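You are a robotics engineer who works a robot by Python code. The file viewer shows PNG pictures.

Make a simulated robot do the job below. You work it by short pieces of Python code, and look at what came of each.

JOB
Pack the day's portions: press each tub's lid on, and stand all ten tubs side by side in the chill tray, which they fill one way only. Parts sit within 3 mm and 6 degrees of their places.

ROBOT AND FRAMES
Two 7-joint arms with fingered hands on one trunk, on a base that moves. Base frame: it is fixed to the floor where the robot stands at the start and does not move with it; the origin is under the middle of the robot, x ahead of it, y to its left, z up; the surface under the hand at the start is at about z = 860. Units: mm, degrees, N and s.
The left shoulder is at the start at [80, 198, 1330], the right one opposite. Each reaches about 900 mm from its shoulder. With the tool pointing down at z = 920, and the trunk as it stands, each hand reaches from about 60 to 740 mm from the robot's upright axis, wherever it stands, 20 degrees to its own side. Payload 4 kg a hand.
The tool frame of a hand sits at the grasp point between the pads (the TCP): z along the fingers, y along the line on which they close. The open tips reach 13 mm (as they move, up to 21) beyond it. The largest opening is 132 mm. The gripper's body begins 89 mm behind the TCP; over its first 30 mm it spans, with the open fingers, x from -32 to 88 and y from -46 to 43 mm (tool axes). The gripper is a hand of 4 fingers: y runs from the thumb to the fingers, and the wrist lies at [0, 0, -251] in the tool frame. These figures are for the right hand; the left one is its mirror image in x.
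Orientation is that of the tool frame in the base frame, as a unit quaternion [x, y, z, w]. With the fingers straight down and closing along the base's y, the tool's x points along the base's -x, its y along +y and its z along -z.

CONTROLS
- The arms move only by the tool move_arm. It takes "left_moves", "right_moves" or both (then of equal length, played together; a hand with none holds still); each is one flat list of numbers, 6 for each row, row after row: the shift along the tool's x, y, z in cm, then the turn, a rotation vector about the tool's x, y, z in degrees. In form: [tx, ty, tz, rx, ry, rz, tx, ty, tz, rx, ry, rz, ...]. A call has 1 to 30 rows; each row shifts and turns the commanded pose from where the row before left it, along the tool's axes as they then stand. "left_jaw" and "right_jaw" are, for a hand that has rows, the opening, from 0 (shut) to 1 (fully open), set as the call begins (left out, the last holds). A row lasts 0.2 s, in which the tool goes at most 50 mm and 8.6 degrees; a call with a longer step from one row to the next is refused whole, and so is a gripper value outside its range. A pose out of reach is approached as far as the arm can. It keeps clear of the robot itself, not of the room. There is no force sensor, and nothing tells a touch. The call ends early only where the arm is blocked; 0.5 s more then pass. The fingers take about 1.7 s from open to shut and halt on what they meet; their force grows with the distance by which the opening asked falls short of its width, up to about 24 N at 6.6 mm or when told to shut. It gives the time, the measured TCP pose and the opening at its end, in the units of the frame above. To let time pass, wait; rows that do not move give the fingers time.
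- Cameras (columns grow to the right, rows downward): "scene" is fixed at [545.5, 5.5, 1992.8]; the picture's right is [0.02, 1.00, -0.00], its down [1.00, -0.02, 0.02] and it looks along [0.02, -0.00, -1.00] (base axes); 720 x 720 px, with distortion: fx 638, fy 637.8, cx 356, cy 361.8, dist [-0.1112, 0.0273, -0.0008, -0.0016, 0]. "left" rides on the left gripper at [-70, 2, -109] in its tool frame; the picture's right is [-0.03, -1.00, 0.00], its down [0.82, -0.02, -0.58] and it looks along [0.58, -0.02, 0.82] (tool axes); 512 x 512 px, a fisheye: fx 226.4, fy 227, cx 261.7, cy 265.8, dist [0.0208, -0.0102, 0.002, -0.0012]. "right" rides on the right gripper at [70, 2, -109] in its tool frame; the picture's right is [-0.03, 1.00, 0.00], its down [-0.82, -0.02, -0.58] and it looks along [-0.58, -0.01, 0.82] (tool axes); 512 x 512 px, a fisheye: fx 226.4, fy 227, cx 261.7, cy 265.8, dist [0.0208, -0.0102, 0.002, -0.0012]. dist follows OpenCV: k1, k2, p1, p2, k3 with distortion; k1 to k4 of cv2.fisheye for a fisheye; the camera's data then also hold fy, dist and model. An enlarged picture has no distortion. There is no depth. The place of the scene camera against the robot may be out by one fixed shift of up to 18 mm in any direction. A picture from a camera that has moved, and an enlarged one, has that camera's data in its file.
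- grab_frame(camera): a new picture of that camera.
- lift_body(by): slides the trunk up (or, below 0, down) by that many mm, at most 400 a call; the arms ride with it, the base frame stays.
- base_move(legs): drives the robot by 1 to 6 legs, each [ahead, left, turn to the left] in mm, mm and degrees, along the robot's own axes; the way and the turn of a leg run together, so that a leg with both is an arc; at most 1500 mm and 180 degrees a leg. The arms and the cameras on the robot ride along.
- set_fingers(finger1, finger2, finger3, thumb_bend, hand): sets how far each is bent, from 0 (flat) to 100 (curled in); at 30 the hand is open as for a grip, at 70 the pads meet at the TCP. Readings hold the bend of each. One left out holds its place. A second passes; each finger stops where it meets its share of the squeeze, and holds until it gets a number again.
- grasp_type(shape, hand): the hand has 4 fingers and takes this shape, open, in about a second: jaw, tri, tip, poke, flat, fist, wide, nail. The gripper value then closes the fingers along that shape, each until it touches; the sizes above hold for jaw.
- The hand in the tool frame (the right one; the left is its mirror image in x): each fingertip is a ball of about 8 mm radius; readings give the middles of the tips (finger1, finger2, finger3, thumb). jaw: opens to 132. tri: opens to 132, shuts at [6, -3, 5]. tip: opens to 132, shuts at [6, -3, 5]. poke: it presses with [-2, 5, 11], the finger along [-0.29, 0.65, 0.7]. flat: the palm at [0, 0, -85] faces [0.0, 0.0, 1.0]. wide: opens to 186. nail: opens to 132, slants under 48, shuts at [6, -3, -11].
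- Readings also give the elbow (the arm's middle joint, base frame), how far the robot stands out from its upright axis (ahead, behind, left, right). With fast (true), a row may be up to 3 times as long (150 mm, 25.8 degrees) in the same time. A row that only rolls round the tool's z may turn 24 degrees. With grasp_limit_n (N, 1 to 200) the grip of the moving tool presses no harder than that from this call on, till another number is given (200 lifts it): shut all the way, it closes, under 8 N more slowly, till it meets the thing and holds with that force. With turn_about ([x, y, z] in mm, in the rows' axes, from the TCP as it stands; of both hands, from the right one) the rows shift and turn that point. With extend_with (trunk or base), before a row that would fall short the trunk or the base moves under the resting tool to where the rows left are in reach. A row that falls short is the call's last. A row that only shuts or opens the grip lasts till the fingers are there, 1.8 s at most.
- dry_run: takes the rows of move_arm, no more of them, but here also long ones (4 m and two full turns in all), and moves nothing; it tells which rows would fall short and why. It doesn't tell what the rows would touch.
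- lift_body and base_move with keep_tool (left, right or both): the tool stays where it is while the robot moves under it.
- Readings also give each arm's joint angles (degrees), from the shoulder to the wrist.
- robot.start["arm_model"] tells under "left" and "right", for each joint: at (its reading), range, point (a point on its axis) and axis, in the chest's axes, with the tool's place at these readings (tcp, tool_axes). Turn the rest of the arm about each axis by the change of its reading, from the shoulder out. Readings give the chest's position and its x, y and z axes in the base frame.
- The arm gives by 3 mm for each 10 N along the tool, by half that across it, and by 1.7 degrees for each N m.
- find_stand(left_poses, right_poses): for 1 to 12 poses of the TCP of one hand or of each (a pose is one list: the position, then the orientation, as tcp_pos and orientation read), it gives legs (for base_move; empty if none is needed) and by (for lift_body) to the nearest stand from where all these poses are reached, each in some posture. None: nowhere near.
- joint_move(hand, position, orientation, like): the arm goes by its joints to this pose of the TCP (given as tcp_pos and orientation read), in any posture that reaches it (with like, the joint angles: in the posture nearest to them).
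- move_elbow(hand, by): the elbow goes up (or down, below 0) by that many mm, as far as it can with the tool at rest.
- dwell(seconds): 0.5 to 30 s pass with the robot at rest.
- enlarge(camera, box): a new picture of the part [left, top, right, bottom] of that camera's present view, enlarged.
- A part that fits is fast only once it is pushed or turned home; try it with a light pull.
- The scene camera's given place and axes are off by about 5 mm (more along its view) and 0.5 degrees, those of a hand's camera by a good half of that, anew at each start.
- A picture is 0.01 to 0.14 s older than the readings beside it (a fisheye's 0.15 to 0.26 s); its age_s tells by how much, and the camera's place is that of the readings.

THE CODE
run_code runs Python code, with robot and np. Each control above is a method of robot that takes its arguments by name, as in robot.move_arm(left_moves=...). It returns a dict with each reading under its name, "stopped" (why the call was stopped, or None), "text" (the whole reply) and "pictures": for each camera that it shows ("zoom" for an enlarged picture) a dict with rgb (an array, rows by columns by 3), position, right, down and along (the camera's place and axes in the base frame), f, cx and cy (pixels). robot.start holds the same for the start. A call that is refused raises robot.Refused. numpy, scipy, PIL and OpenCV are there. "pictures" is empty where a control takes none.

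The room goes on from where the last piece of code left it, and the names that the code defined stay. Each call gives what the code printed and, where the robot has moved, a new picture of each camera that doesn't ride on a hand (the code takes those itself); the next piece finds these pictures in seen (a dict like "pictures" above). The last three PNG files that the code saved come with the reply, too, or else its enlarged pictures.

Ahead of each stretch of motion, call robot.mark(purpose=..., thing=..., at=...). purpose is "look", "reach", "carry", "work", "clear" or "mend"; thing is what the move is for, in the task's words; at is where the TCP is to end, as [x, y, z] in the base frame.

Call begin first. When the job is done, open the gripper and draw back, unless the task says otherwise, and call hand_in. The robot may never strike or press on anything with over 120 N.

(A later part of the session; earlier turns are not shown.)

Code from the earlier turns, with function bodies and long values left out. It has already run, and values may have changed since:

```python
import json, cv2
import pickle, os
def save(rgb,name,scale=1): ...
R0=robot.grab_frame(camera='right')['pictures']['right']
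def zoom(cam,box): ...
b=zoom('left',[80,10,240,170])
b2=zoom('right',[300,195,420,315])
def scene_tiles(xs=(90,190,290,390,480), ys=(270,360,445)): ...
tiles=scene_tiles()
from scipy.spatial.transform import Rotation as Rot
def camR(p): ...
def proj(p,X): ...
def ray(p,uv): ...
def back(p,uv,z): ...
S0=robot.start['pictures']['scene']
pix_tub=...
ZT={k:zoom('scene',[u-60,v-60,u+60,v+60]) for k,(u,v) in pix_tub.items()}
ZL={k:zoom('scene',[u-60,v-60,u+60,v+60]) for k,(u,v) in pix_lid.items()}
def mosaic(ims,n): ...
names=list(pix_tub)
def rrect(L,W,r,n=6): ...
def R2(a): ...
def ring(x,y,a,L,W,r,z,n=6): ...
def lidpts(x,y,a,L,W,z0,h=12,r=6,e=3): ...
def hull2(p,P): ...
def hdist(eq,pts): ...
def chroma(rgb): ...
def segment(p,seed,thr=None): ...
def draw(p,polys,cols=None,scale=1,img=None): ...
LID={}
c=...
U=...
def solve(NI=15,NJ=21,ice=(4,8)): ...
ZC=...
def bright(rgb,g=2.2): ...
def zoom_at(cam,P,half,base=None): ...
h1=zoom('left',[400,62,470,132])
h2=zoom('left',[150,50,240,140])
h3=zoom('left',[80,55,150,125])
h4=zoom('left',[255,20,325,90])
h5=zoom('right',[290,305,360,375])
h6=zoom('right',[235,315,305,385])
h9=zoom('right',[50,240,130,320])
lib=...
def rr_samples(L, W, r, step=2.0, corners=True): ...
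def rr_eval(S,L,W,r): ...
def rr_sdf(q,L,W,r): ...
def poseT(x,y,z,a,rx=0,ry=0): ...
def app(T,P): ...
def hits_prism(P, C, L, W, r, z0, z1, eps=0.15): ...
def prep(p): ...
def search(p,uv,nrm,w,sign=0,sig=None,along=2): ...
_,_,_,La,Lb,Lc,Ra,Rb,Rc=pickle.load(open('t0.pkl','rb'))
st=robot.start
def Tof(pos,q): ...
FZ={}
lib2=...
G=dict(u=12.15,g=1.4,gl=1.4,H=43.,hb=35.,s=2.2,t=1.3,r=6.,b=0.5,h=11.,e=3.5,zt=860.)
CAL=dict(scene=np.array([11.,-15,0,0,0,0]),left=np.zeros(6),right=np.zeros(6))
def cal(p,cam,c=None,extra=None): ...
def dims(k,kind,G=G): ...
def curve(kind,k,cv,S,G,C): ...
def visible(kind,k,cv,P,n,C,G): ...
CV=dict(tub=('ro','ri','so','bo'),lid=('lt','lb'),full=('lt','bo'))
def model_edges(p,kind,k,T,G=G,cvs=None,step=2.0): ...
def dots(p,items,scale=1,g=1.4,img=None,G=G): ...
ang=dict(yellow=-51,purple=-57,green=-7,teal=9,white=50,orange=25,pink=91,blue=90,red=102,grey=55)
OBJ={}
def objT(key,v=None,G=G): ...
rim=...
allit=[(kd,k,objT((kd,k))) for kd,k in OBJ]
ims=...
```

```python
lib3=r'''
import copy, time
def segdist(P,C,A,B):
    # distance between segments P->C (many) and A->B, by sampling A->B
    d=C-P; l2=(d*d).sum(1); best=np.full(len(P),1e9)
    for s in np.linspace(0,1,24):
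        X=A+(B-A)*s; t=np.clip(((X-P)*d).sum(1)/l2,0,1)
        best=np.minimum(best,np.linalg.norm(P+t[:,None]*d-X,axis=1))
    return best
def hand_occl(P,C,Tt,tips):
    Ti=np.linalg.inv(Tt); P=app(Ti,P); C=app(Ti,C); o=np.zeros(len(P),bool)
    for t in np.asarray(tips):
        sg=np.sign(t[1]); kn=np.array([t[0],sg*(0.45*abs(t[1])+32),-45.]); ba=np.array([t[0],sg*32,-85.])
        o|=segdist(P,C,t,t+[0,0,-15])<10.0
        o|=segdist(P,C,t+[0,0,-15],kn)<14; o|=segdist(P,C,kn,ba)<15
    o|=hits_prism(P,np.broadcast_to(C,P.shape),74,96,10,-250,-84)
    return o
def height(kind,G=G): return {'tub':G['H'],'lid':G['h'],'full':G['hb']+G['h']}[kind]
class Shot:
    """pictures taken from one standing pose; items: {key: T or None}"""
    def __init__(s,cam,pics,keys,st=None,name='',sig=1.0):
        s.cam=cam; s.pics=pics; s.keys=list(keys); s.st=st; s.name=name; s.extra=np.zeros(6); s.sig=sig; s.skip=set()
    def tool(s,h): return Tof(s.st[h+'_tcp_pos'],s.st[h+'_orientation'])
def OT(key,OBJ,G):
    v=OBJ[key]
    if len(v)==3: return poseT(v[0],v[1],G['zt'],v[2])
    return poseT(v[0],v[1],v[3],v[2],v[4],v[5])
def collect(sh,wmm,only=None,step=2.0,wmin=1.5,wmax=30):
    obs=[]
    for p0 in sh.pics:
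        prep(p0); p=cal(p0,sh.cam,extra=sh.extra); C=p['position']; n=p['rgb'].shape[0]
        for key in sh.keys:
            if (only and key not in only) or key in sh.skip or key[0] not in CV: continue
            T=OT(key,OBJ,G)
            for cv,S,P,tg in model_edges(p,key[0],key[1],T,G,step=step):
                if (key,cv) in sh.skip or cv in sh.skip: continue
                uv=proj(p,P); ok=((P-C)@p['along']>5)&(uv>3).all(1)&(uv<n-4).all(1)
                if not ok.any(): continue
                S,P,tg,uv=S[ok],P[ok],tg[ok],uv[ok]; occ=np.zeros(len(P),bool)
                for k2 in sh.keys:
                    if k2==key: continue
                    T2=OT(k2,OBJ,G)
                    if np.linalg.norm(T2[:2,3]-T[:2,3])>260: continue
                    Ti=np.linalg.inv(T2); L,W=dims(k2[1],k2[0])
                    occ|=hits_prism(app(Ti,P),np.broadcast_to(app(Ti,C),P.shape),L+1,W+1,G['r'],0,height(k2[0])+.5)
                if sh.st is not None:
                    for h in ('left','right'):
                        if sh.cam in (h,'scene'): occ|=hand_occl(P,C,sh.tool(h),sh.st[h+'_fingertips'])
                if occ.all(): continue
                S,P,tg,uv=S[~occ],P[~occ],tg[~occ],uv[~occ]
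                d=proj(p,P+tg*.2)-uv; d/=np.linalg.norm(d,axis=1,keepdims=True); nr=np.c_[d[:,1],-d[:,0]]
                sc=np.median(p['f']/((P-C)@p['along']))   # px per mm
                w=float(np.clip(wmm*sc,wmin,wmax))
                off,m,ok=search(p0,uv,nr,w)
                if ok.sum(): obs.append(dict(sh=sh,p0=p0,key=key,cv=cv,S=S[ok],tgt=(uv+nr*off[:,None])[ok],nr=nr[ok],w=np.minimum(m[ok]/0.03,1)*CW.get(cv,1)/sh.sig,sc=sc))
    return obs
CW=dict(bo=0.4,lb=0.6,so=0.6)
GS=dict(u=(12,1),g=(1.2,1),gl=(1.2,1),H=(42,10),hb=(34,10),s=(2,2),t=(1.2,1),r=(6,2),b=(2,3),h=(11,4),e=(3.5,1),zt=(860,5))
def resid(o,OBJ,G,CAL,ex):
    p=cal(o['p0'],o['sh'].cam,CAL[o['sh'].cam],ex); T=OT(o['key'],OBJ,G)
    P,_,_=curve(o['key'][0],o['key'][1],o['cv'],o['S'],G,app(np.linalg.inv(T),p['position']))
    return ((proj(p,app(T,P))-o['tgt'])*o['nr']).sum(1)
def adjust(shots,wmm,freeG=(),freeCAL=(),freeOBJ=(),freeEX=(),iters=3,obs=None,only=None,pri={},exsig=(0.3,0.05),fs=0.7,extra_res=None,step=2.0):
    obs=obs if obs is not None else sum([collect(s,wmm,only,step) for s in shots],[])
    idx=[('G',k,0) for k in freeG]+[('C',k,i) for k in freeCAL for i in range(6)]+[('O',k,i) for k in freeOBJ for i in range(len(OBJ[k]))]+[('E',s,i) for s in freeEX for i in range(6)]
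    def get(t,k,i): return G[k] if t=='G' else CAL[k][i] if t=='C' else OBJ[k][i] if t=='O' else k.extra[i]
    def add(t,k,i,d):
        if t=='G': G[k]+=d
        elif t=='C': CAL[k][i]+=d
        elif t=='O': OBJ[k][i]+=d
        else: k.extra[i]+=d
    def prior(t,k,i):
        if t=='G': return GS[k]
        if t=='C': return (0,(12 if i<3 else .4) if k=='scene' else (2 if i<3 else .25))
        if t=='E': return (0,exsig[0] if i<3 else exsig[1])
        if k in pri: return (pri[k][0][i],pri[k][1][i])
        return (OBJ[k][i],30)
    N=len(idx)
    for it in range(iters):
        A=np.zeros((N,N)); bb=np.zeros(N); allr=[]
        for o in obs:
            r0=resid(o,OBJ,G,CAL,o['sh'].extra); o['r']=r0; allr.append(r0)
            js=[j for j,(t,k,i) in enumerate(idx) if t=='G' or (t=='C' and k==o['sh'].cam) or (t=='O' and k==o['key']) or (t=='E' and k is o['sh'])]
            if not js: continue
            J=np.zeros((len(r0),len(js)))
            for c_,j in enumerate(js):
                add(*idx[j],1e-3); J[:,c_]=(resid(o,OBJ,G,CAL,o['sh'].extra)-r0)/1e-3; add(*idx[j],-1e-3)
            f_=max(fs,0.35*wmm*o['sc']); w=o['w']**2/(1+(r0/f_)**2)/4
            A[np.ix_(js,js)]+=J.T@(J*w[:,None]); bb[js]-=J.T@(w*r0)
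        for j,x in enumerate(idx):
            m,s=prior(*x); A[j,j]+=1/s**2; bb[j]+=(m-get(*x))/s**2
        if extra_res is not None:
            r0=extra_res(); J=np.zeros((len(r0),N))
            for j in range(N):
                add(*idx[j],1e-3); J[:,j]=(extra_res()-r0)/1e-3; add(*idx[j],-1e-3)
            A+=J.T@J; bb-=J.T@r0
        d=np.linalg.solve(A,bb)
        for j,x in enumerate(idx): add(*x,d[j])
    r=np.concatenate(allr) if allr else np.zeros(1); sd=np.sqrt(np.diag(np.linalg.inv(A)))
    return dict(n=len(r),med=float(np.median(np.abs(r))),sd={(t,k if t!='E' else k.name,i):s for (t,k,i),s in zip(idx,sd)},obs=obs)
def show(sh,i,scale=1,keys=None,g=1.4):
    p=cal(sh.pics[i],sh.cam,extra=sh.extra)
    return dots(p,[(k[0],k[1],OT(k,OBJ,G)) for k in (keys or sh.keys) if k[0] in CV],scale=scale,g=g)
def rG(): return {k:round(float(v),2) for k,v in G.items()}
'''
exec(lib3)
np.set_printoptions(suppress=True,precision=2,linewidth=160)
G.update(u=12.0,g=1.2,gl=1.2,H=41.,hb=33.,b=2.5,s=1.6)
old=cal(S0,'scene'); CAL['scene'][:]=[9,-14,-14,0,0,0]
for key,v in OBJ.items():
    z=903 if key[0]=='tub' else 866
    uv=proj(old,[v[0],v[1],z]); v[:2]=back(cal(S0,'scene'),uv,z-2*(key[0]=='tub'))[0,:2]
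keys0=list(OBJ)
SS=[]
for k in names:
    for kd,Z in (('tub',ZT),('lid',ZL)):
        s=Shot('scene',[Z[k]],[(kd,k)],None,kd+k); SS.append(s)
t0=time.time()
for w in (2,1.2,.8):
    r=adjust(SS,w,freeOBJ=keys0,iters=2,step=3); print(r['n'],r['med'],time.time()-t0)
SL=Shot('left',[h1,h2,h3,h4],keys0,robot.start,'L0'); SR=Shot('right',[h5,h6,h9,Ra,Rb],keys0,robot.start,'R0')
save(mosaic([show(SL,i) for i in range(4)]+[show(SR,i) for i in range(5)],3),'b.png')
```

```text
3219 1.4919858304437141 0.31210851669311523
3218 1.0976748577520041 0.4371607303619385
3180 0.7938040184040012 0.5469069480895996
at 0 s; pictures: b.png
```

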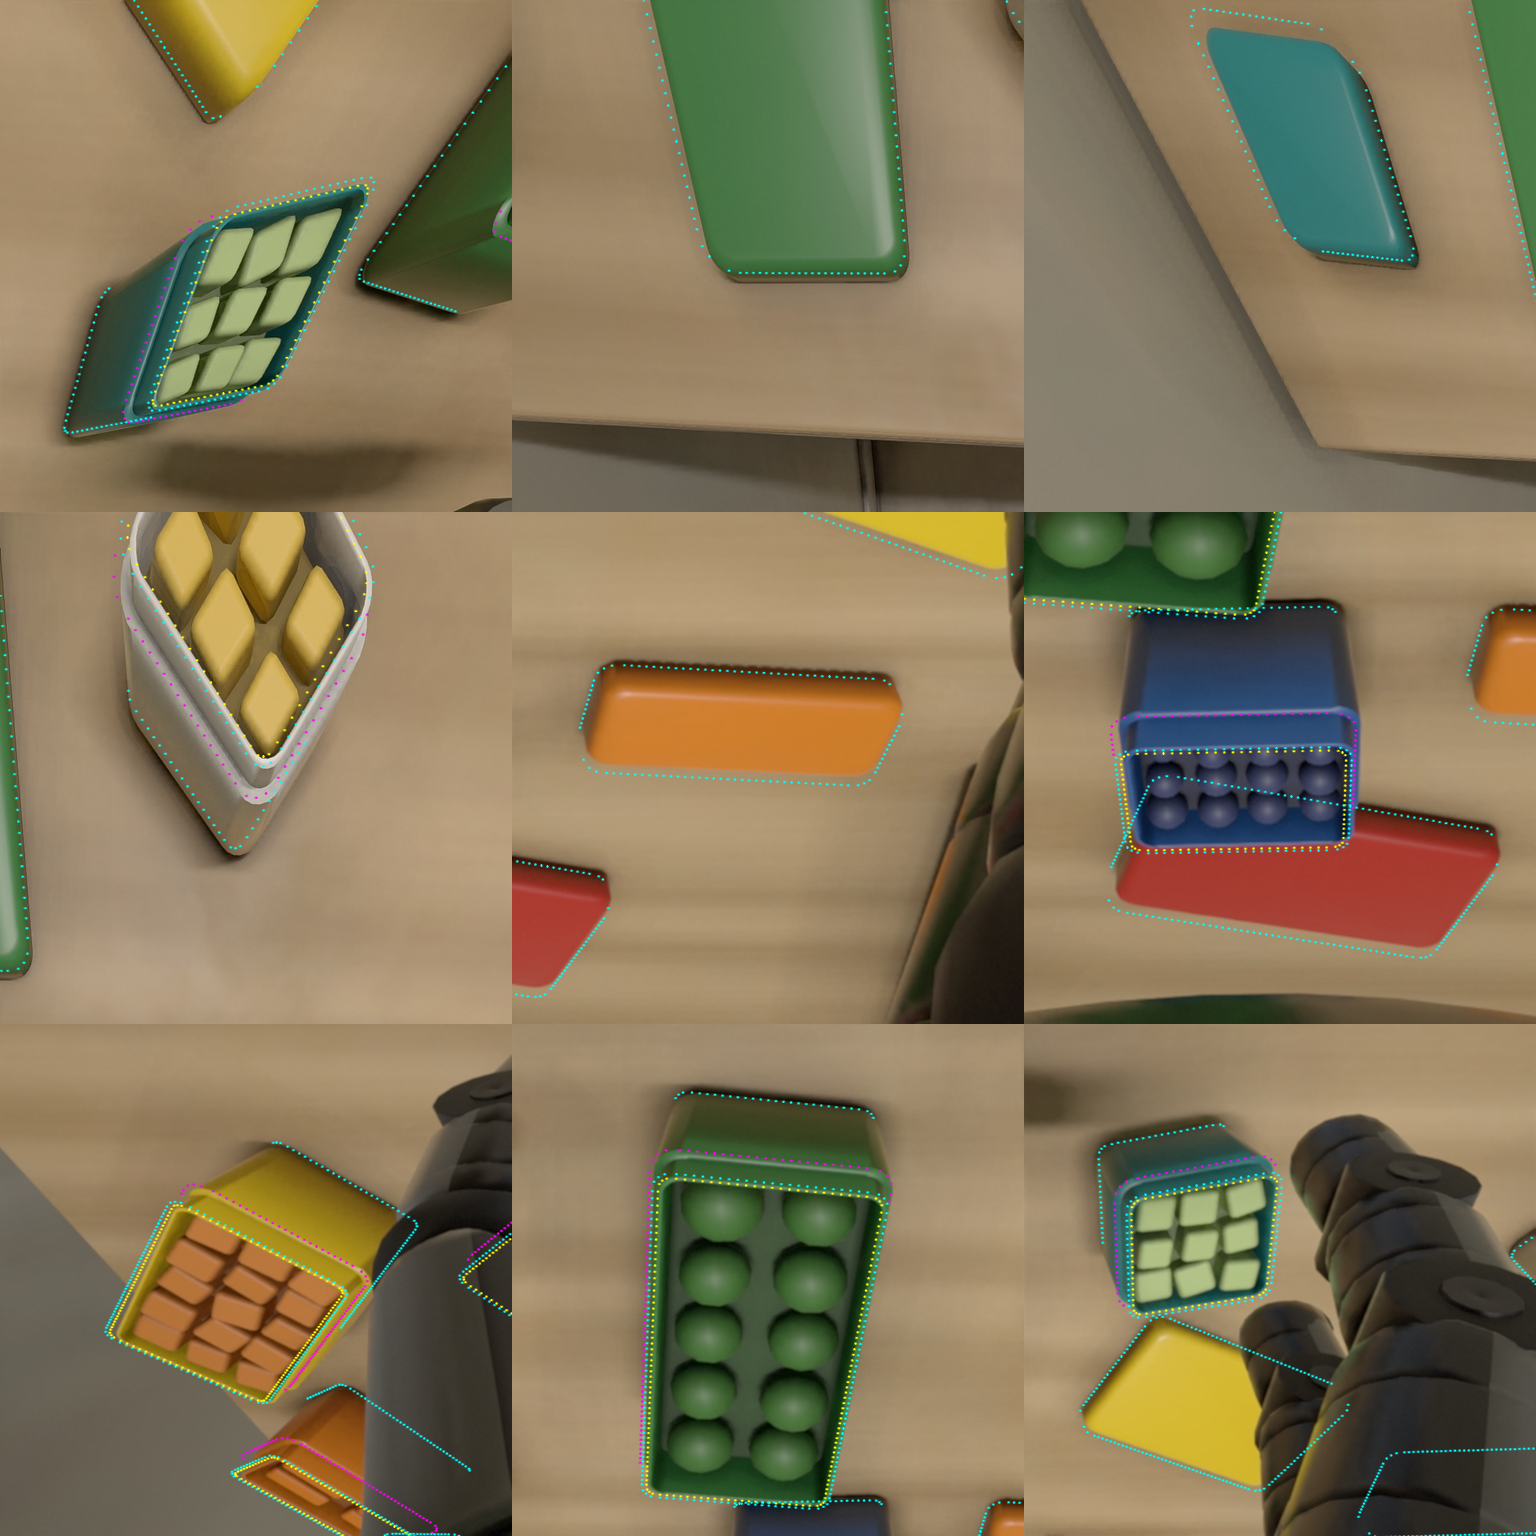

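```python
more=[zoom('right',bx) for bx in ([410,215,490,295],[455,225,511,330],[160,290,235,385],[140,215,210,290])]
for m in more: print(m['f'])
SR.pics=[h5,h6,h9,Ra,Rb]+more
GA=('u','g','gl','H','hb','s','t','r','b','h','e','zt')
G['h']=10.
for w in (4,3,3,2,2,1.5):
    r=adjust(SS+[SL,SR],w,freeG=('h','H','hb','zt'),freeCAL=CAL,freeOBJ=keys0,iters=2,step=3); print(w,r['n'],round(r['med'],2),rG(),CAL)
for w in (1.2,1,.8,.8,.6,.6):
    r=adjust(SS+[SL,SR],w,freeG=GA,freeCAL=CAL,freeOBJ=keys0,iters=2,step=2); print(w,r['n'],round(r['med'],2),rG(),CAL)
save(mosaic([show(SL,i) for i in range(4)]+[show(SR,i) for i in range(5)],3),'b.png')
save(mosaic([show(SR,i) for i in range(5,9)],2),'c.png')
save(mosaic([show(s,0,1.5)[195:885,195:885] for s in SS if s.name in ('tubyellow','tuborange','tubgrey','lidblue')],2),'a.png')
```

```text
615.3
207.8
995.2
1378.9
4 5794 1.72 {'u': 12.0, 'g': 1.2, 'gl': 1.2, 'H': 43.17, 'hb': 36.32, 's': 1.6, 't': 1.3, 'r': 6.0, 'b': 2.5, 'h': 11.23, 'e': 3.5, 'zt': 855.05} {'scene': array([ 12.04, -15.1 ,  -2.39,  -0.99,   0.81,   0.22]), 'left': array([-2.99, -0.48,  1.43,  0.49,  0.3 ,  0.24]), 'right': array([-2.48,  1.44, -1.8 ,  0.13, -0.17,  0.  ])}
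3 5659 1.58 {'u': 12.0, 'g': 1.2, 'gl': 1.2, 'H': 43.08, 'hb': 36.71, 's': 1.6, 't': 1.3, 'r': 6.0, 'b': 2.5, 'h': 11.63, 'e': 3.5, 'zt': 854.96} {'scene': array([ 12.7 , -14.95,  -1.31,  -1.19,   0.91,   0.3 ]), 'left': array([-3.42, -0.79,  1.47,  0.59,  0.3 ,  0.33]), 'right': array([-3.  ,  1.44, -2.04,  0.01, -0.14, -0.04])}
3 5744 1.63 {'u': 12.0, 'g': 1.2, 'gl': 1.2, 'H': 43.22, 'hb': 36.83, 's': 1.6, 't': 1.3, 'r': 6.0, 'b': 2.5, 'h': 11.97, 'e': 3.5, 'zt': 854.5} {'scene': array([ 12.89, -14.88,  -0.27,  -1.19,   0.92,   0.32]), 'left': array([-3.66, -0.87,  1.37,  0.56,  0.29,  0.34]), 'right': array([-3.25,  1.36, -2.11,  0.01, -0.11, -0.04])}
2 5756 1.34 {'u': 12.0, 'g': 1.2, 'gl': 1.2, 'H': 43.31, 'hb': 37.14, 's': 1.6, 't': 1.3, 'r': 6.0, 'b': 2.5, 'h': 12.09, 'e': 3.5, 'zt': 854.53} {'scene': array([ 12.55, -14.58,  -1.05,  -1.2 ,   0.8 ,   0.31]), 'left': array([-3.41, -1.07,  1.06,  0.43,  0.25,  0.28]), 'right': array([-3.03,  1.03, -2.2 , -0.02, -0.1 , -0.03])}
2 5792 1.26 {'u': 12.0, 'g': 1.2, 'gl': 1.2, 'H': 43.48, 'hb': 37.36, 's': 1.6, 't': 1.3, 'r': 6.0, 'b': 2.5, 'h': 12.17, 'e': 3.5, 'zt': 854.38} {'scene': array([ 12.26, -14.48,  -1.42,  -1.2 ,   0.75,   0.32]), 'left': array([-3.34, -1.17,  0.96,  0.34,  0.25,  0.27]), 'right': array([-2.97,  0.92, -2.28,  0.02, -0.1 , -0.03])}
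1.5 5787 1.1 {'u': 12.0, 'g': 1.2, 'gl': 1.2, 'H': 43.54, 'hb': 37.44, 's': 1.6, 't': 1.3, 'r': 6.0, 'b': 2.5, 'h': 12.15, 'e': 3.5, 'zt': 854.6} {'scene': array([ 11.98, -14.29,  -2.34,  -1.22,   0.57,   0.33]), 'left': array([-3.13, -1.28,  0.82,  0.27,  0.24,  0.25]), 'right': array([-2.77,  0.74, -2.34,  0.01, -0.09, -0.03])}
1.2 8420 0.73 {'u': 11.94, 'g': 2.11, 'gl': 1.16, 'H': 42.38, 'hb': 36.4, 's': 1.73, 't': 0.77, 'r': 6.33, 'b': 2.0, 'h': 10.85, 'e': 3.6, 'zt': 858.58} {'scene': array([  9.51, -13.78, -15.02,  -0.98,   0.29,   0.34]), 'left': array([-1.12, -0.98,  0.6 ,  0.15,  0.19,  0.24]), 'right': array([-0.79,  0.48, -1.74, -0.05, -0.06, -0.04])}
1 8292 0.66 {'u': 11.99, 'g': 2.51, 'gl': 1.35, 'H': 42.11, 'hb': 36.47, 's': 2.01, 't': 0.41, 'r': 6.5, 'b': 1.62, 'h': 10.14, 'e': 3.06, 'zt': 858.76} {'scene': array([  9.4 , -13.67, -15.06,  -0.69,   0.17,   0.32]), 'left': array([-1.08, -0.74,  0.42,  0.12,  0.14,  0.21]), 'right': array([-0.73,  0.33, -1.47, -0.05, -0.04, -0.04])}
0.8 8425 0.5 {'u': 12.0, 'g': 2.61, 'gl': 1.34, 'H': 41.84, 'hb': 36.37, 's': 2.3, 't': 0.09, 'r': 6.71, 'b': 1.43, 'h': 9.8, 'e': 2.99, 'zt': 859.11} {'scene': array([  9.58, -13.69, -15.27,  -0.43,   0.09,   0.29]), 'left': array([-1.14, -0.59,  0.35,  0.19,  0.12,  0.18]), 'right': array([-0.79,  0.28, -1.26, -0.09, -0.01, -0.01])}
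0.8 8295 0.34 {'u': 11.99, 'g': 2.55, 'gl': 1.29, 'H': 41.62, 'hb': 36.21, 's': 2.39, 't': 0.0, 'r': 6.81, 'b': 1.32, 'h': 9.82, 'e': 3.17, 'zt': 859.35} {'scene': array([  9.67, -13.67, -15.31,  -0.39,   0.07,   0.28]), 'left': array([-1.16, -0.58,  0.38,  0.24,  0.12,  0.18]), 'right': array([-0.81,  0.29, -1.24, -0.1 ,  0.01,  0.01])}
0.6 8248 0.31 {'u': 11.98, 'g': 2.5, 'gl': 1.25, 'H': 41.38, 'hb': 36.07, 's': 2.4, 't': 0.0, 'r': 6.83, 'b': 1.19, 'h': 9.77, 'e': 3.2, 'zt': 859.59} {'scene': array([  9.79, -13.61, -15.25,  -0.37,   0.07,   0.28]), 'left': array([-1.19, -0.59,  0.31,  0.25,  0.11,  0.17]), 'right': array([-0.83,  0.19, -1.19, -0.15,  0.03,  0.02])}
0.6 8289 0.3 {'u': 11.98, 'g': 2.5, 'gl': 1.24, 'H': 41.31, 'hb': 36.06, 's': 2.4, 't': 0.0, 'r': 6.83, 'b': 1.1, 'h': 9.76, 'e': 3.22, 'zt': 859.66} {'scene': array([  9.86, -13.59, -15.19,  -0.35,   0.05,   0.28]), 'left': array([-1.19, -0.57,  0.31,  0.27,  0.1 ,  0.16]), 'right': array([-0.84,  0.2 , -1.16, -0.16,  0.03,  0.02])}
at 0 s; pictures: b.png, c.png, a.png
```

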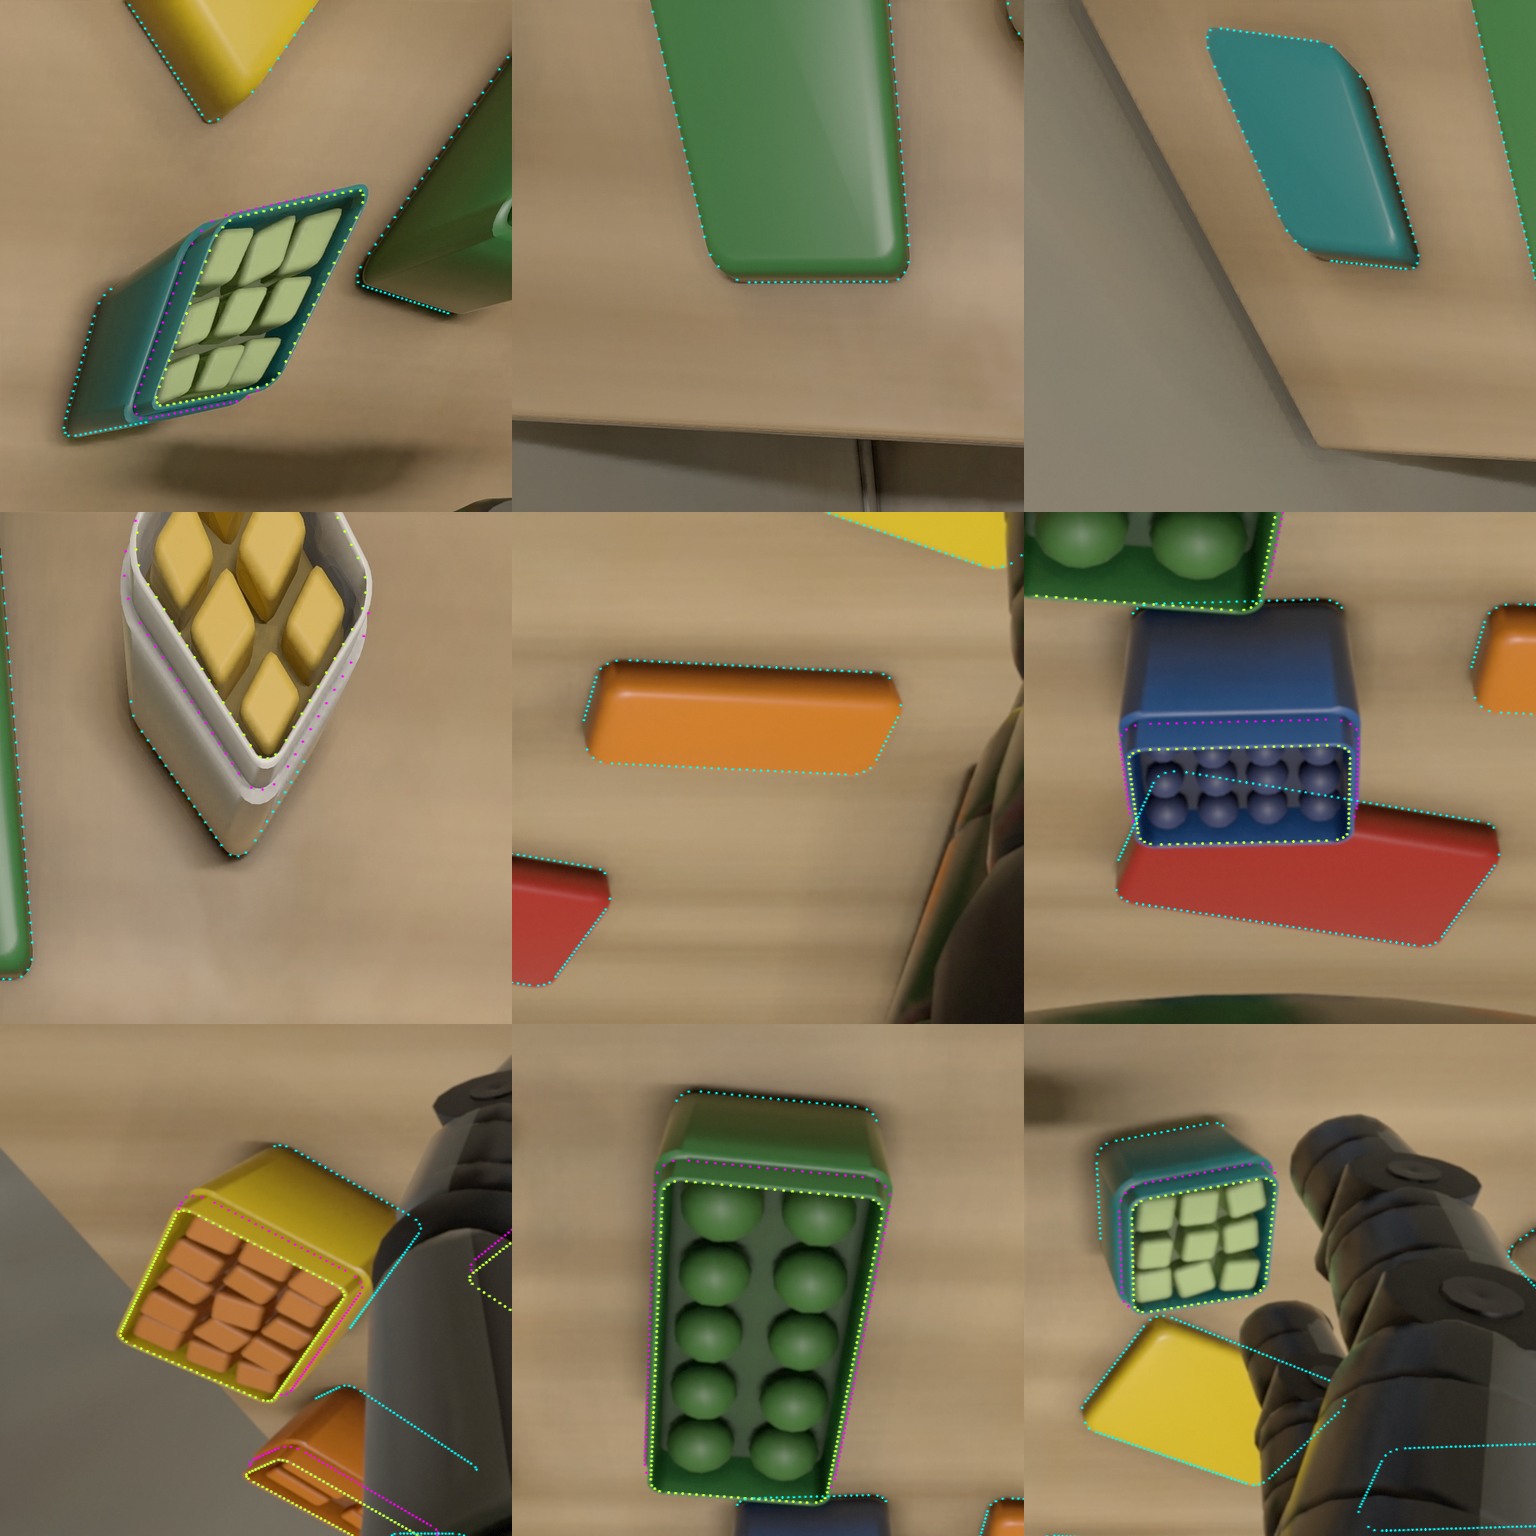

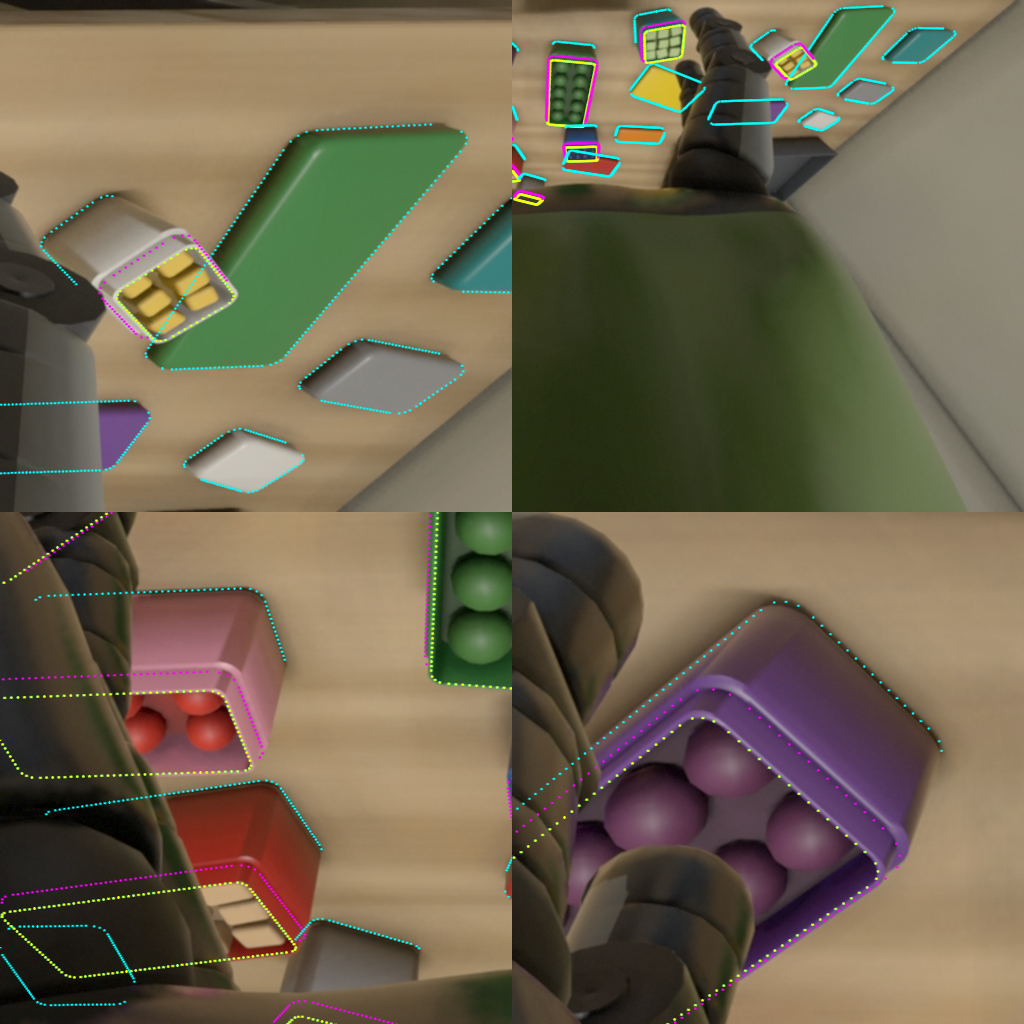

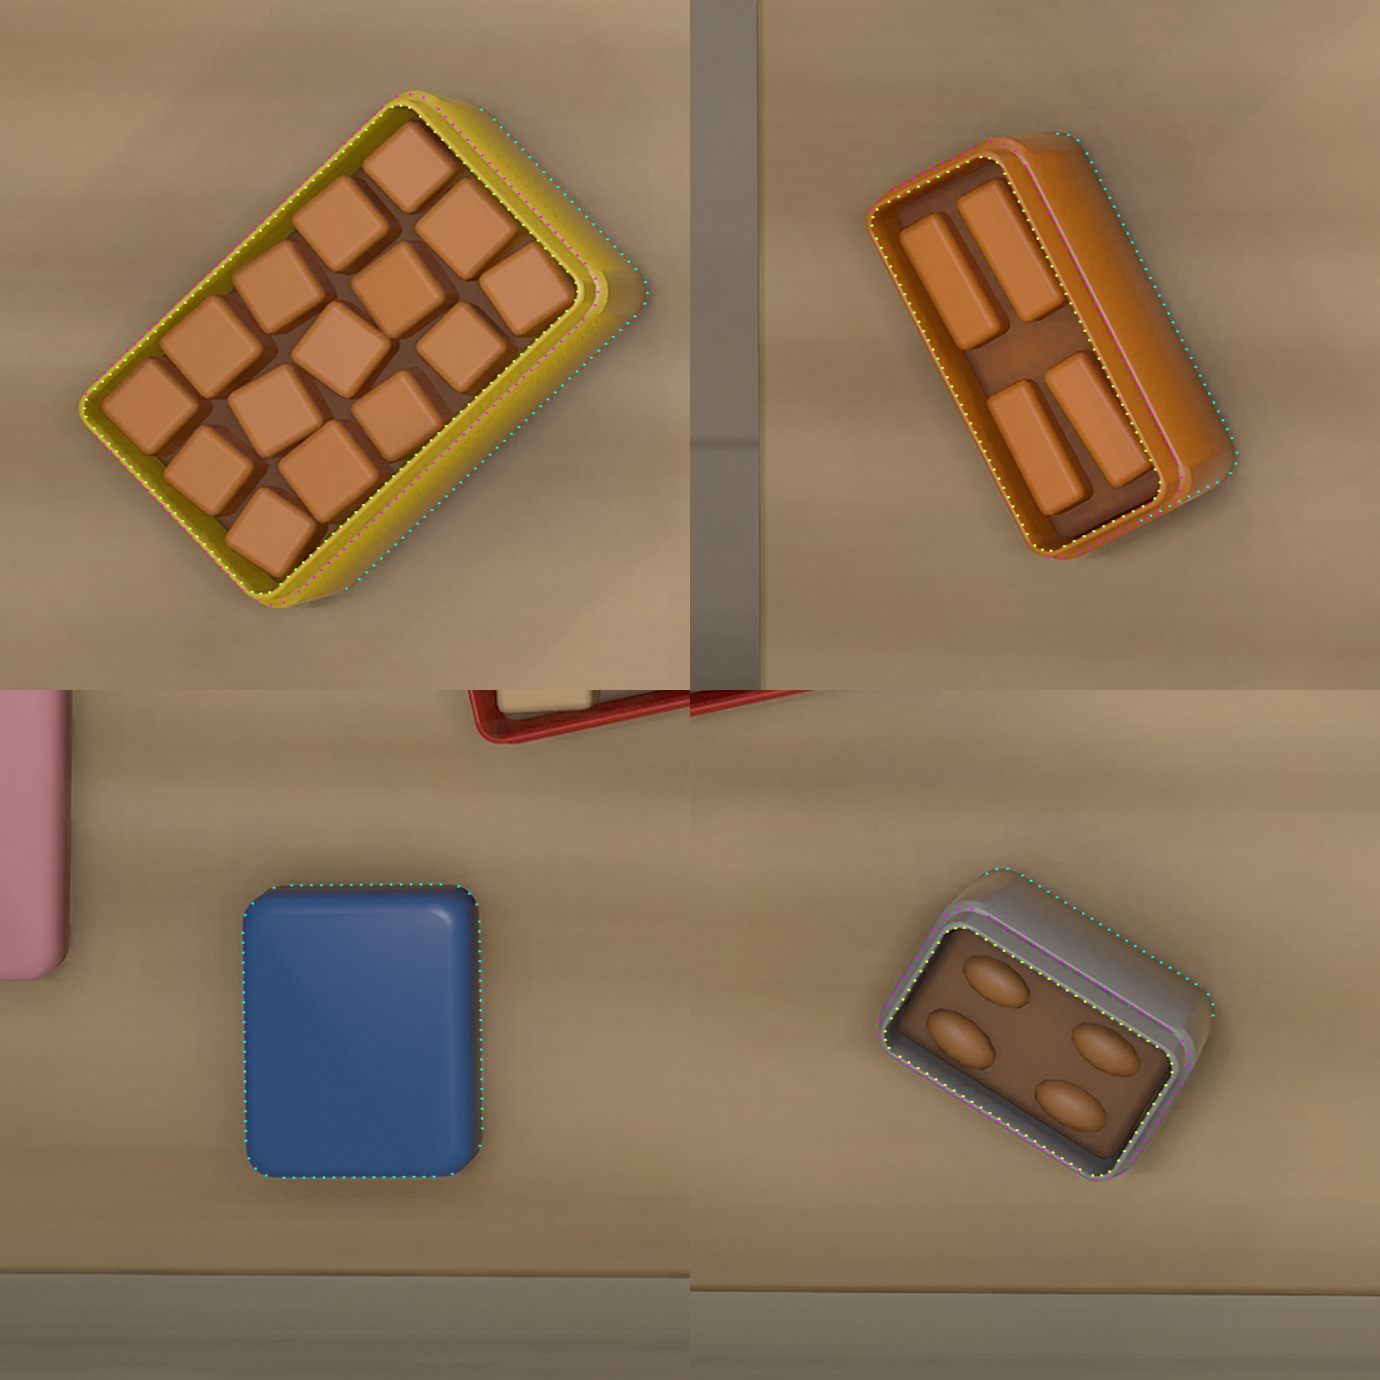

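```python
lib4=r'''
G.update(tL=253.,tW=181.,tH=24.,tw=3.,tf=3.,tr=3.,iH=45.,iL=95.,iW=47.,ir=3.)
GS.update(tL=(253,3),tW=(181,3),tH=(24,8),tw=(3,2),tf=(3,2),tr=(3,3),iH=(45,8),iL=(95,2),iW=(47,2),ir=(3,2))
_dims,_curve,_visible,_height=dims,curve,visible,height
def dims(k,kind,G=G):
    if k=='tray': return G['tL'],G['tW']
    if k=='ice': return G['iL'],G['iW']
    return _dims(k,kind,G)
def height(kind,G=G): return 0.1 if kind=='tray' else G['iH'] if kind=='ice' else _height(kind,G)
def curve(kind,k,cv,S,G,C):
    if kind=='tray':
        c,n=rr_eval(S,G['tL'],G['tW'],G['tr']); tg=np.c_[-n[:,1],n[:,0],np.zeros(len(n))]
        if cv in('to','ti'):
            e=G['tw']/2; sg=1 if cv=='to' else -1; m=n*sg
            base=np.c_[c+n*(G['tr']+e),np.full(len(n),G['tH']-e)]
            d=C-base; a=(d[:,:2]*m).sum(1); ph=np.maximum(np.arctan2(-a,d[:,2]),0)
            return base+e*np.c_[m*np.cos(ph)[:,None],np.sin(ph)],tg,n
        o,z={'tf':(0,G['tf']),'tb':(G['tw'],0)}[cv]
        return np.c_[c+n*(G['tr']+o),np.full(len(n),z)],tg,n
    if kind=='ice':
        c,n=rr_eval(S,G['iL'],G['iW'],G['ir']); tg=np.c_[-n[:,1],n[:,0],np.zeros(len(n))]; e=G['ir']
        base=np.c_[c,np.full(len(n),G['iH']-e if cv=='it' else G['tf']+e)]
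        d=C-base; a=(d[:,:2]*n).sum(1); ph=np.arctan2(-a,d[:,2])
        return base+e*np.c_[n*np.cos(ph)[:,None],np.sin(ph)],tg,n
    return _curve(kind,k,cv,S,G,C)
def visible(kind,k,cv,P,n,C,G):
    d=C-P; fac=(d[:,:2]*n).sum(1)/np.linalg.norm(d,axis=1); straight=np.abs(n).max(1)>.999
    if kind=='tray': return straight&{'to':fac<-0.01,'ti':fac>0.01,'tf':fac<-0.03,'tb':fac>0.03}[cv]
    if kind=='ice': return straight&(fac<-0.01 if cv=='it' else (fac>0.03)&((n[:,0]>.5)|(n[:,1]>.5)))
    v=_visible(kind,k,cv,P,n,C,G)
    if cv=='ro': v&=fac<-0.2
    return v
CV.update(tray=('to','ti','tf','tb'),ice=('it','ib'))
'''
exec(lib4)
G.update(g=1.2,hb=33.,s=1.9,t=1.2,H=41.,b=1.8)
for w in (.6,.5,.5,.4,.4):
    r=adjust(SS+[SL,SR],w,freeG=GA,freeCAL=CAL,freeOBJ=keys0,iters=2,step=2); 
print(w,r['n'],round(r['med'],2),rG(),CAL)
save(mosaic([show(SL,0,1.5),show(SL,3,1.5),show(SR,1,1.5),show(SR,8,1.5)],2),'b.png')
pc=lambda k: cal(ZC[k],'scene')
print('rim corners',[back(pc(k),[uv],884)[0].round(1) for k,uv in (('nr',(165,236)),('nl',(562,207)),('fl',(554,527)))])
print('floor corner',back(pc('fl'),[(521,494)],863), back(pc('nl'),[(527,215)],863))
print('ice',back(pc('fr'),[(174,444),(498,425),(505,575),(181,594)],905))
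```

```text
0.4 6585 0.33 {'u': 11.99, 'g': 1.32, 'gl': 1.25, 'H': 41.42, 'hb': 32.57, 's': 2.11, 't': 0.92, 'r': 7.21, 'b': 1.46, 'h': 9.9, 'e': 3.38, 'zt': 859.46, 'tL': 253.0, 'tW': 181.0, 'tH': 24.0, 'tw': 3.0, 'tf': 3.0, 'tr': 3.0, 'iH': 45.0, 'iL': 95.0, 'iW': 47.0, 'ir': 3.0} {'scene': array([  9.71, -13.57, -14.9 ,  -0.33,  -0.04,   0.28]), 'left': array([-1.2 , -0.52,  0.33,  0.23,  0.1 ,  0.15]), 'right': array([-0.84,  0.25, -1.14, -0.1 ,  0.04,  0.04])}
rim corners [array([728.2,  75.9, 884. ]), array([715.1, 333. , 884. ]), array([900.2, 339.6, 884. ])]
floor corner [[896.51 336.15 863.  ]] [[720.49 328.86 863.  ]]
ice [[863.31  83.62 905.  ]
 [858.97 177.93 905.  ]
 [902.92 179.44 905.  ]
 [907.29  85.07 905.  ]]
at 0 s; pictures: b.png
```

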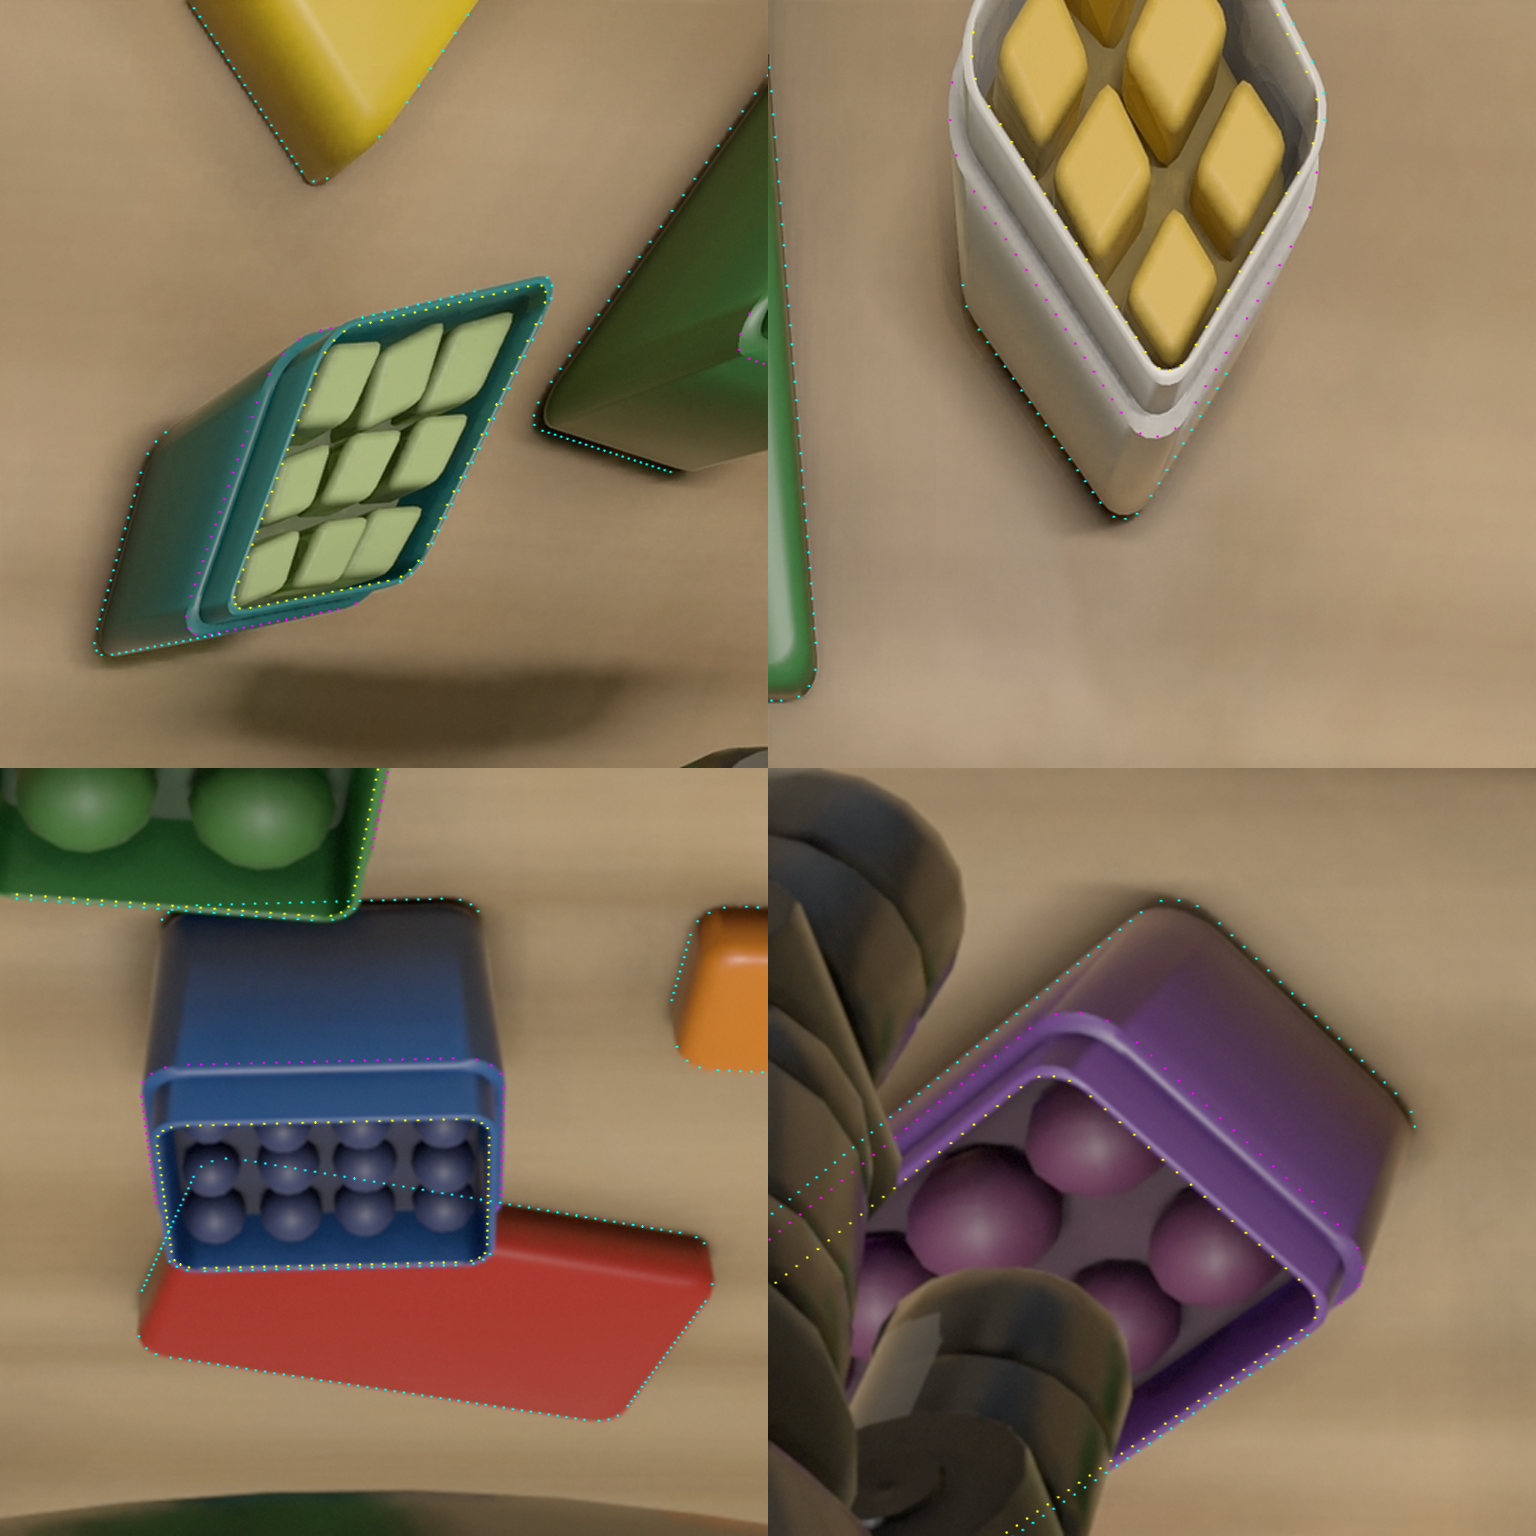

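```python
OBJ['tray','tray']=np.array([813.3,206.,92.6]); OBJ['ice','ice']=np.array([883.,131.5,92.6])
G.update(tH=30.,tL=254.,tW=182.)
ST=Shot('scene',list(ZC.values()),[('tray','tray'),('ice','ice')],None,'tray')
for w in (3,2,2,1.5,1,1,.7,.5):
    r=adjust([ST],w,freeG=('tL','tW','tH','tw','tf','iH'),freeOBJ=ST.keys,iters=2); 
print(r['n'],r['med'],rG(),OBJ['tray','tray'],OBJ['ice','ice'])
save(mosaic([show(ST,i,g=1.8) for i in range(4)],2),'a.png')
Sc=cal(S0,'scene')
print('table',back(Sc,[(585,279),(94,278),(97,552),(581,556)],860).round(1))
w1=zoom('scene',[0,440,120,560]); w2=zoom('scene',[450,190,570,310]); w3=zoom('scene',[540,500,720,680])
save(mosaic([bright(w['rgb'],1.5) for w in (w1,w2,w3)],3),'b.png',0.7)
for k in OBJ: print(k,OBJ[k])
```

```text
1242 0.24096838758987266 {'u': 11.99, 'g': 1.32, 'gl': 1.25, 'H': 41.42, 'hb': 32.57, 's': 2.11, 't': 0.92, 'r': 7.21, 'b': 1.46, 'h': 9.9, 'e': 3.38, 'zt': 859.46, 'tL': 253.14, 'tW': 180.93, 'tH': 34.55, 'tw': 3.97, 'tf': 4.84, 'tr': 3.0, 'iH': 46.11, 'iL': 95.0, 'iW': 47.0, 'ir': 3.0} [811.36 205.38  92.51] [883.01 131.5   92.53]
table [[ 434.9  397.1  860. ]
 [ 418.7 -476.8  860. ]
 [ 914.3 -486.7  860. ]
 [ 932.2  389.6  860. ]]
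('tub', 'yellow') [ 554.74 -386.15  132.56]
('lid', 'yellow') [587.2   24.58  64.82]
('tub', 'purple') [ 527.8  -238.21  124.58]
('lid', 'purple') [640.73 165.35  91.12]
('tub', 'green') [ 564.32 -118.99   -7.97]
('lid', 'green') [527.61 228.71   1.57]
('tub', 'teal') [489.35 -12.81   9.99]
('lid', 'teal') [521.03 330.54  87.38]
('tub', 'white') [518.71 144.21  51.36]
('lid', 'white') [662.66 295.7   69.4 ]
('tub', 'orange') [ 680.34 -413.75   25.84]
('lid', 'orange') [695.43  -0.63  84.05]
('tub', 'pink') [ 639.65 -254.3    91.62]
('lid', 'pink') [ 810.85 -442.99   -1.96]
('tub', 'blue') [ 693.3  -105.23   90.82]
('lid', 'blue') [ 865.18 -359.34  179.64]
('tub', 'red') [ 761.42 -277.78  101.49]
('lid', 'red') [789.36 -87.25  72.32]
('tub', 'grey') [ 858.43 -220.51   56.99]
('lid', 'grey') [599.4  324.03  76.77]
('tray', 'tray') [811.36 205.38  92.51]
('ice', 'ice') [883.01 131.5   92.53]
at 0 s; pictures: a.png, b.png
```

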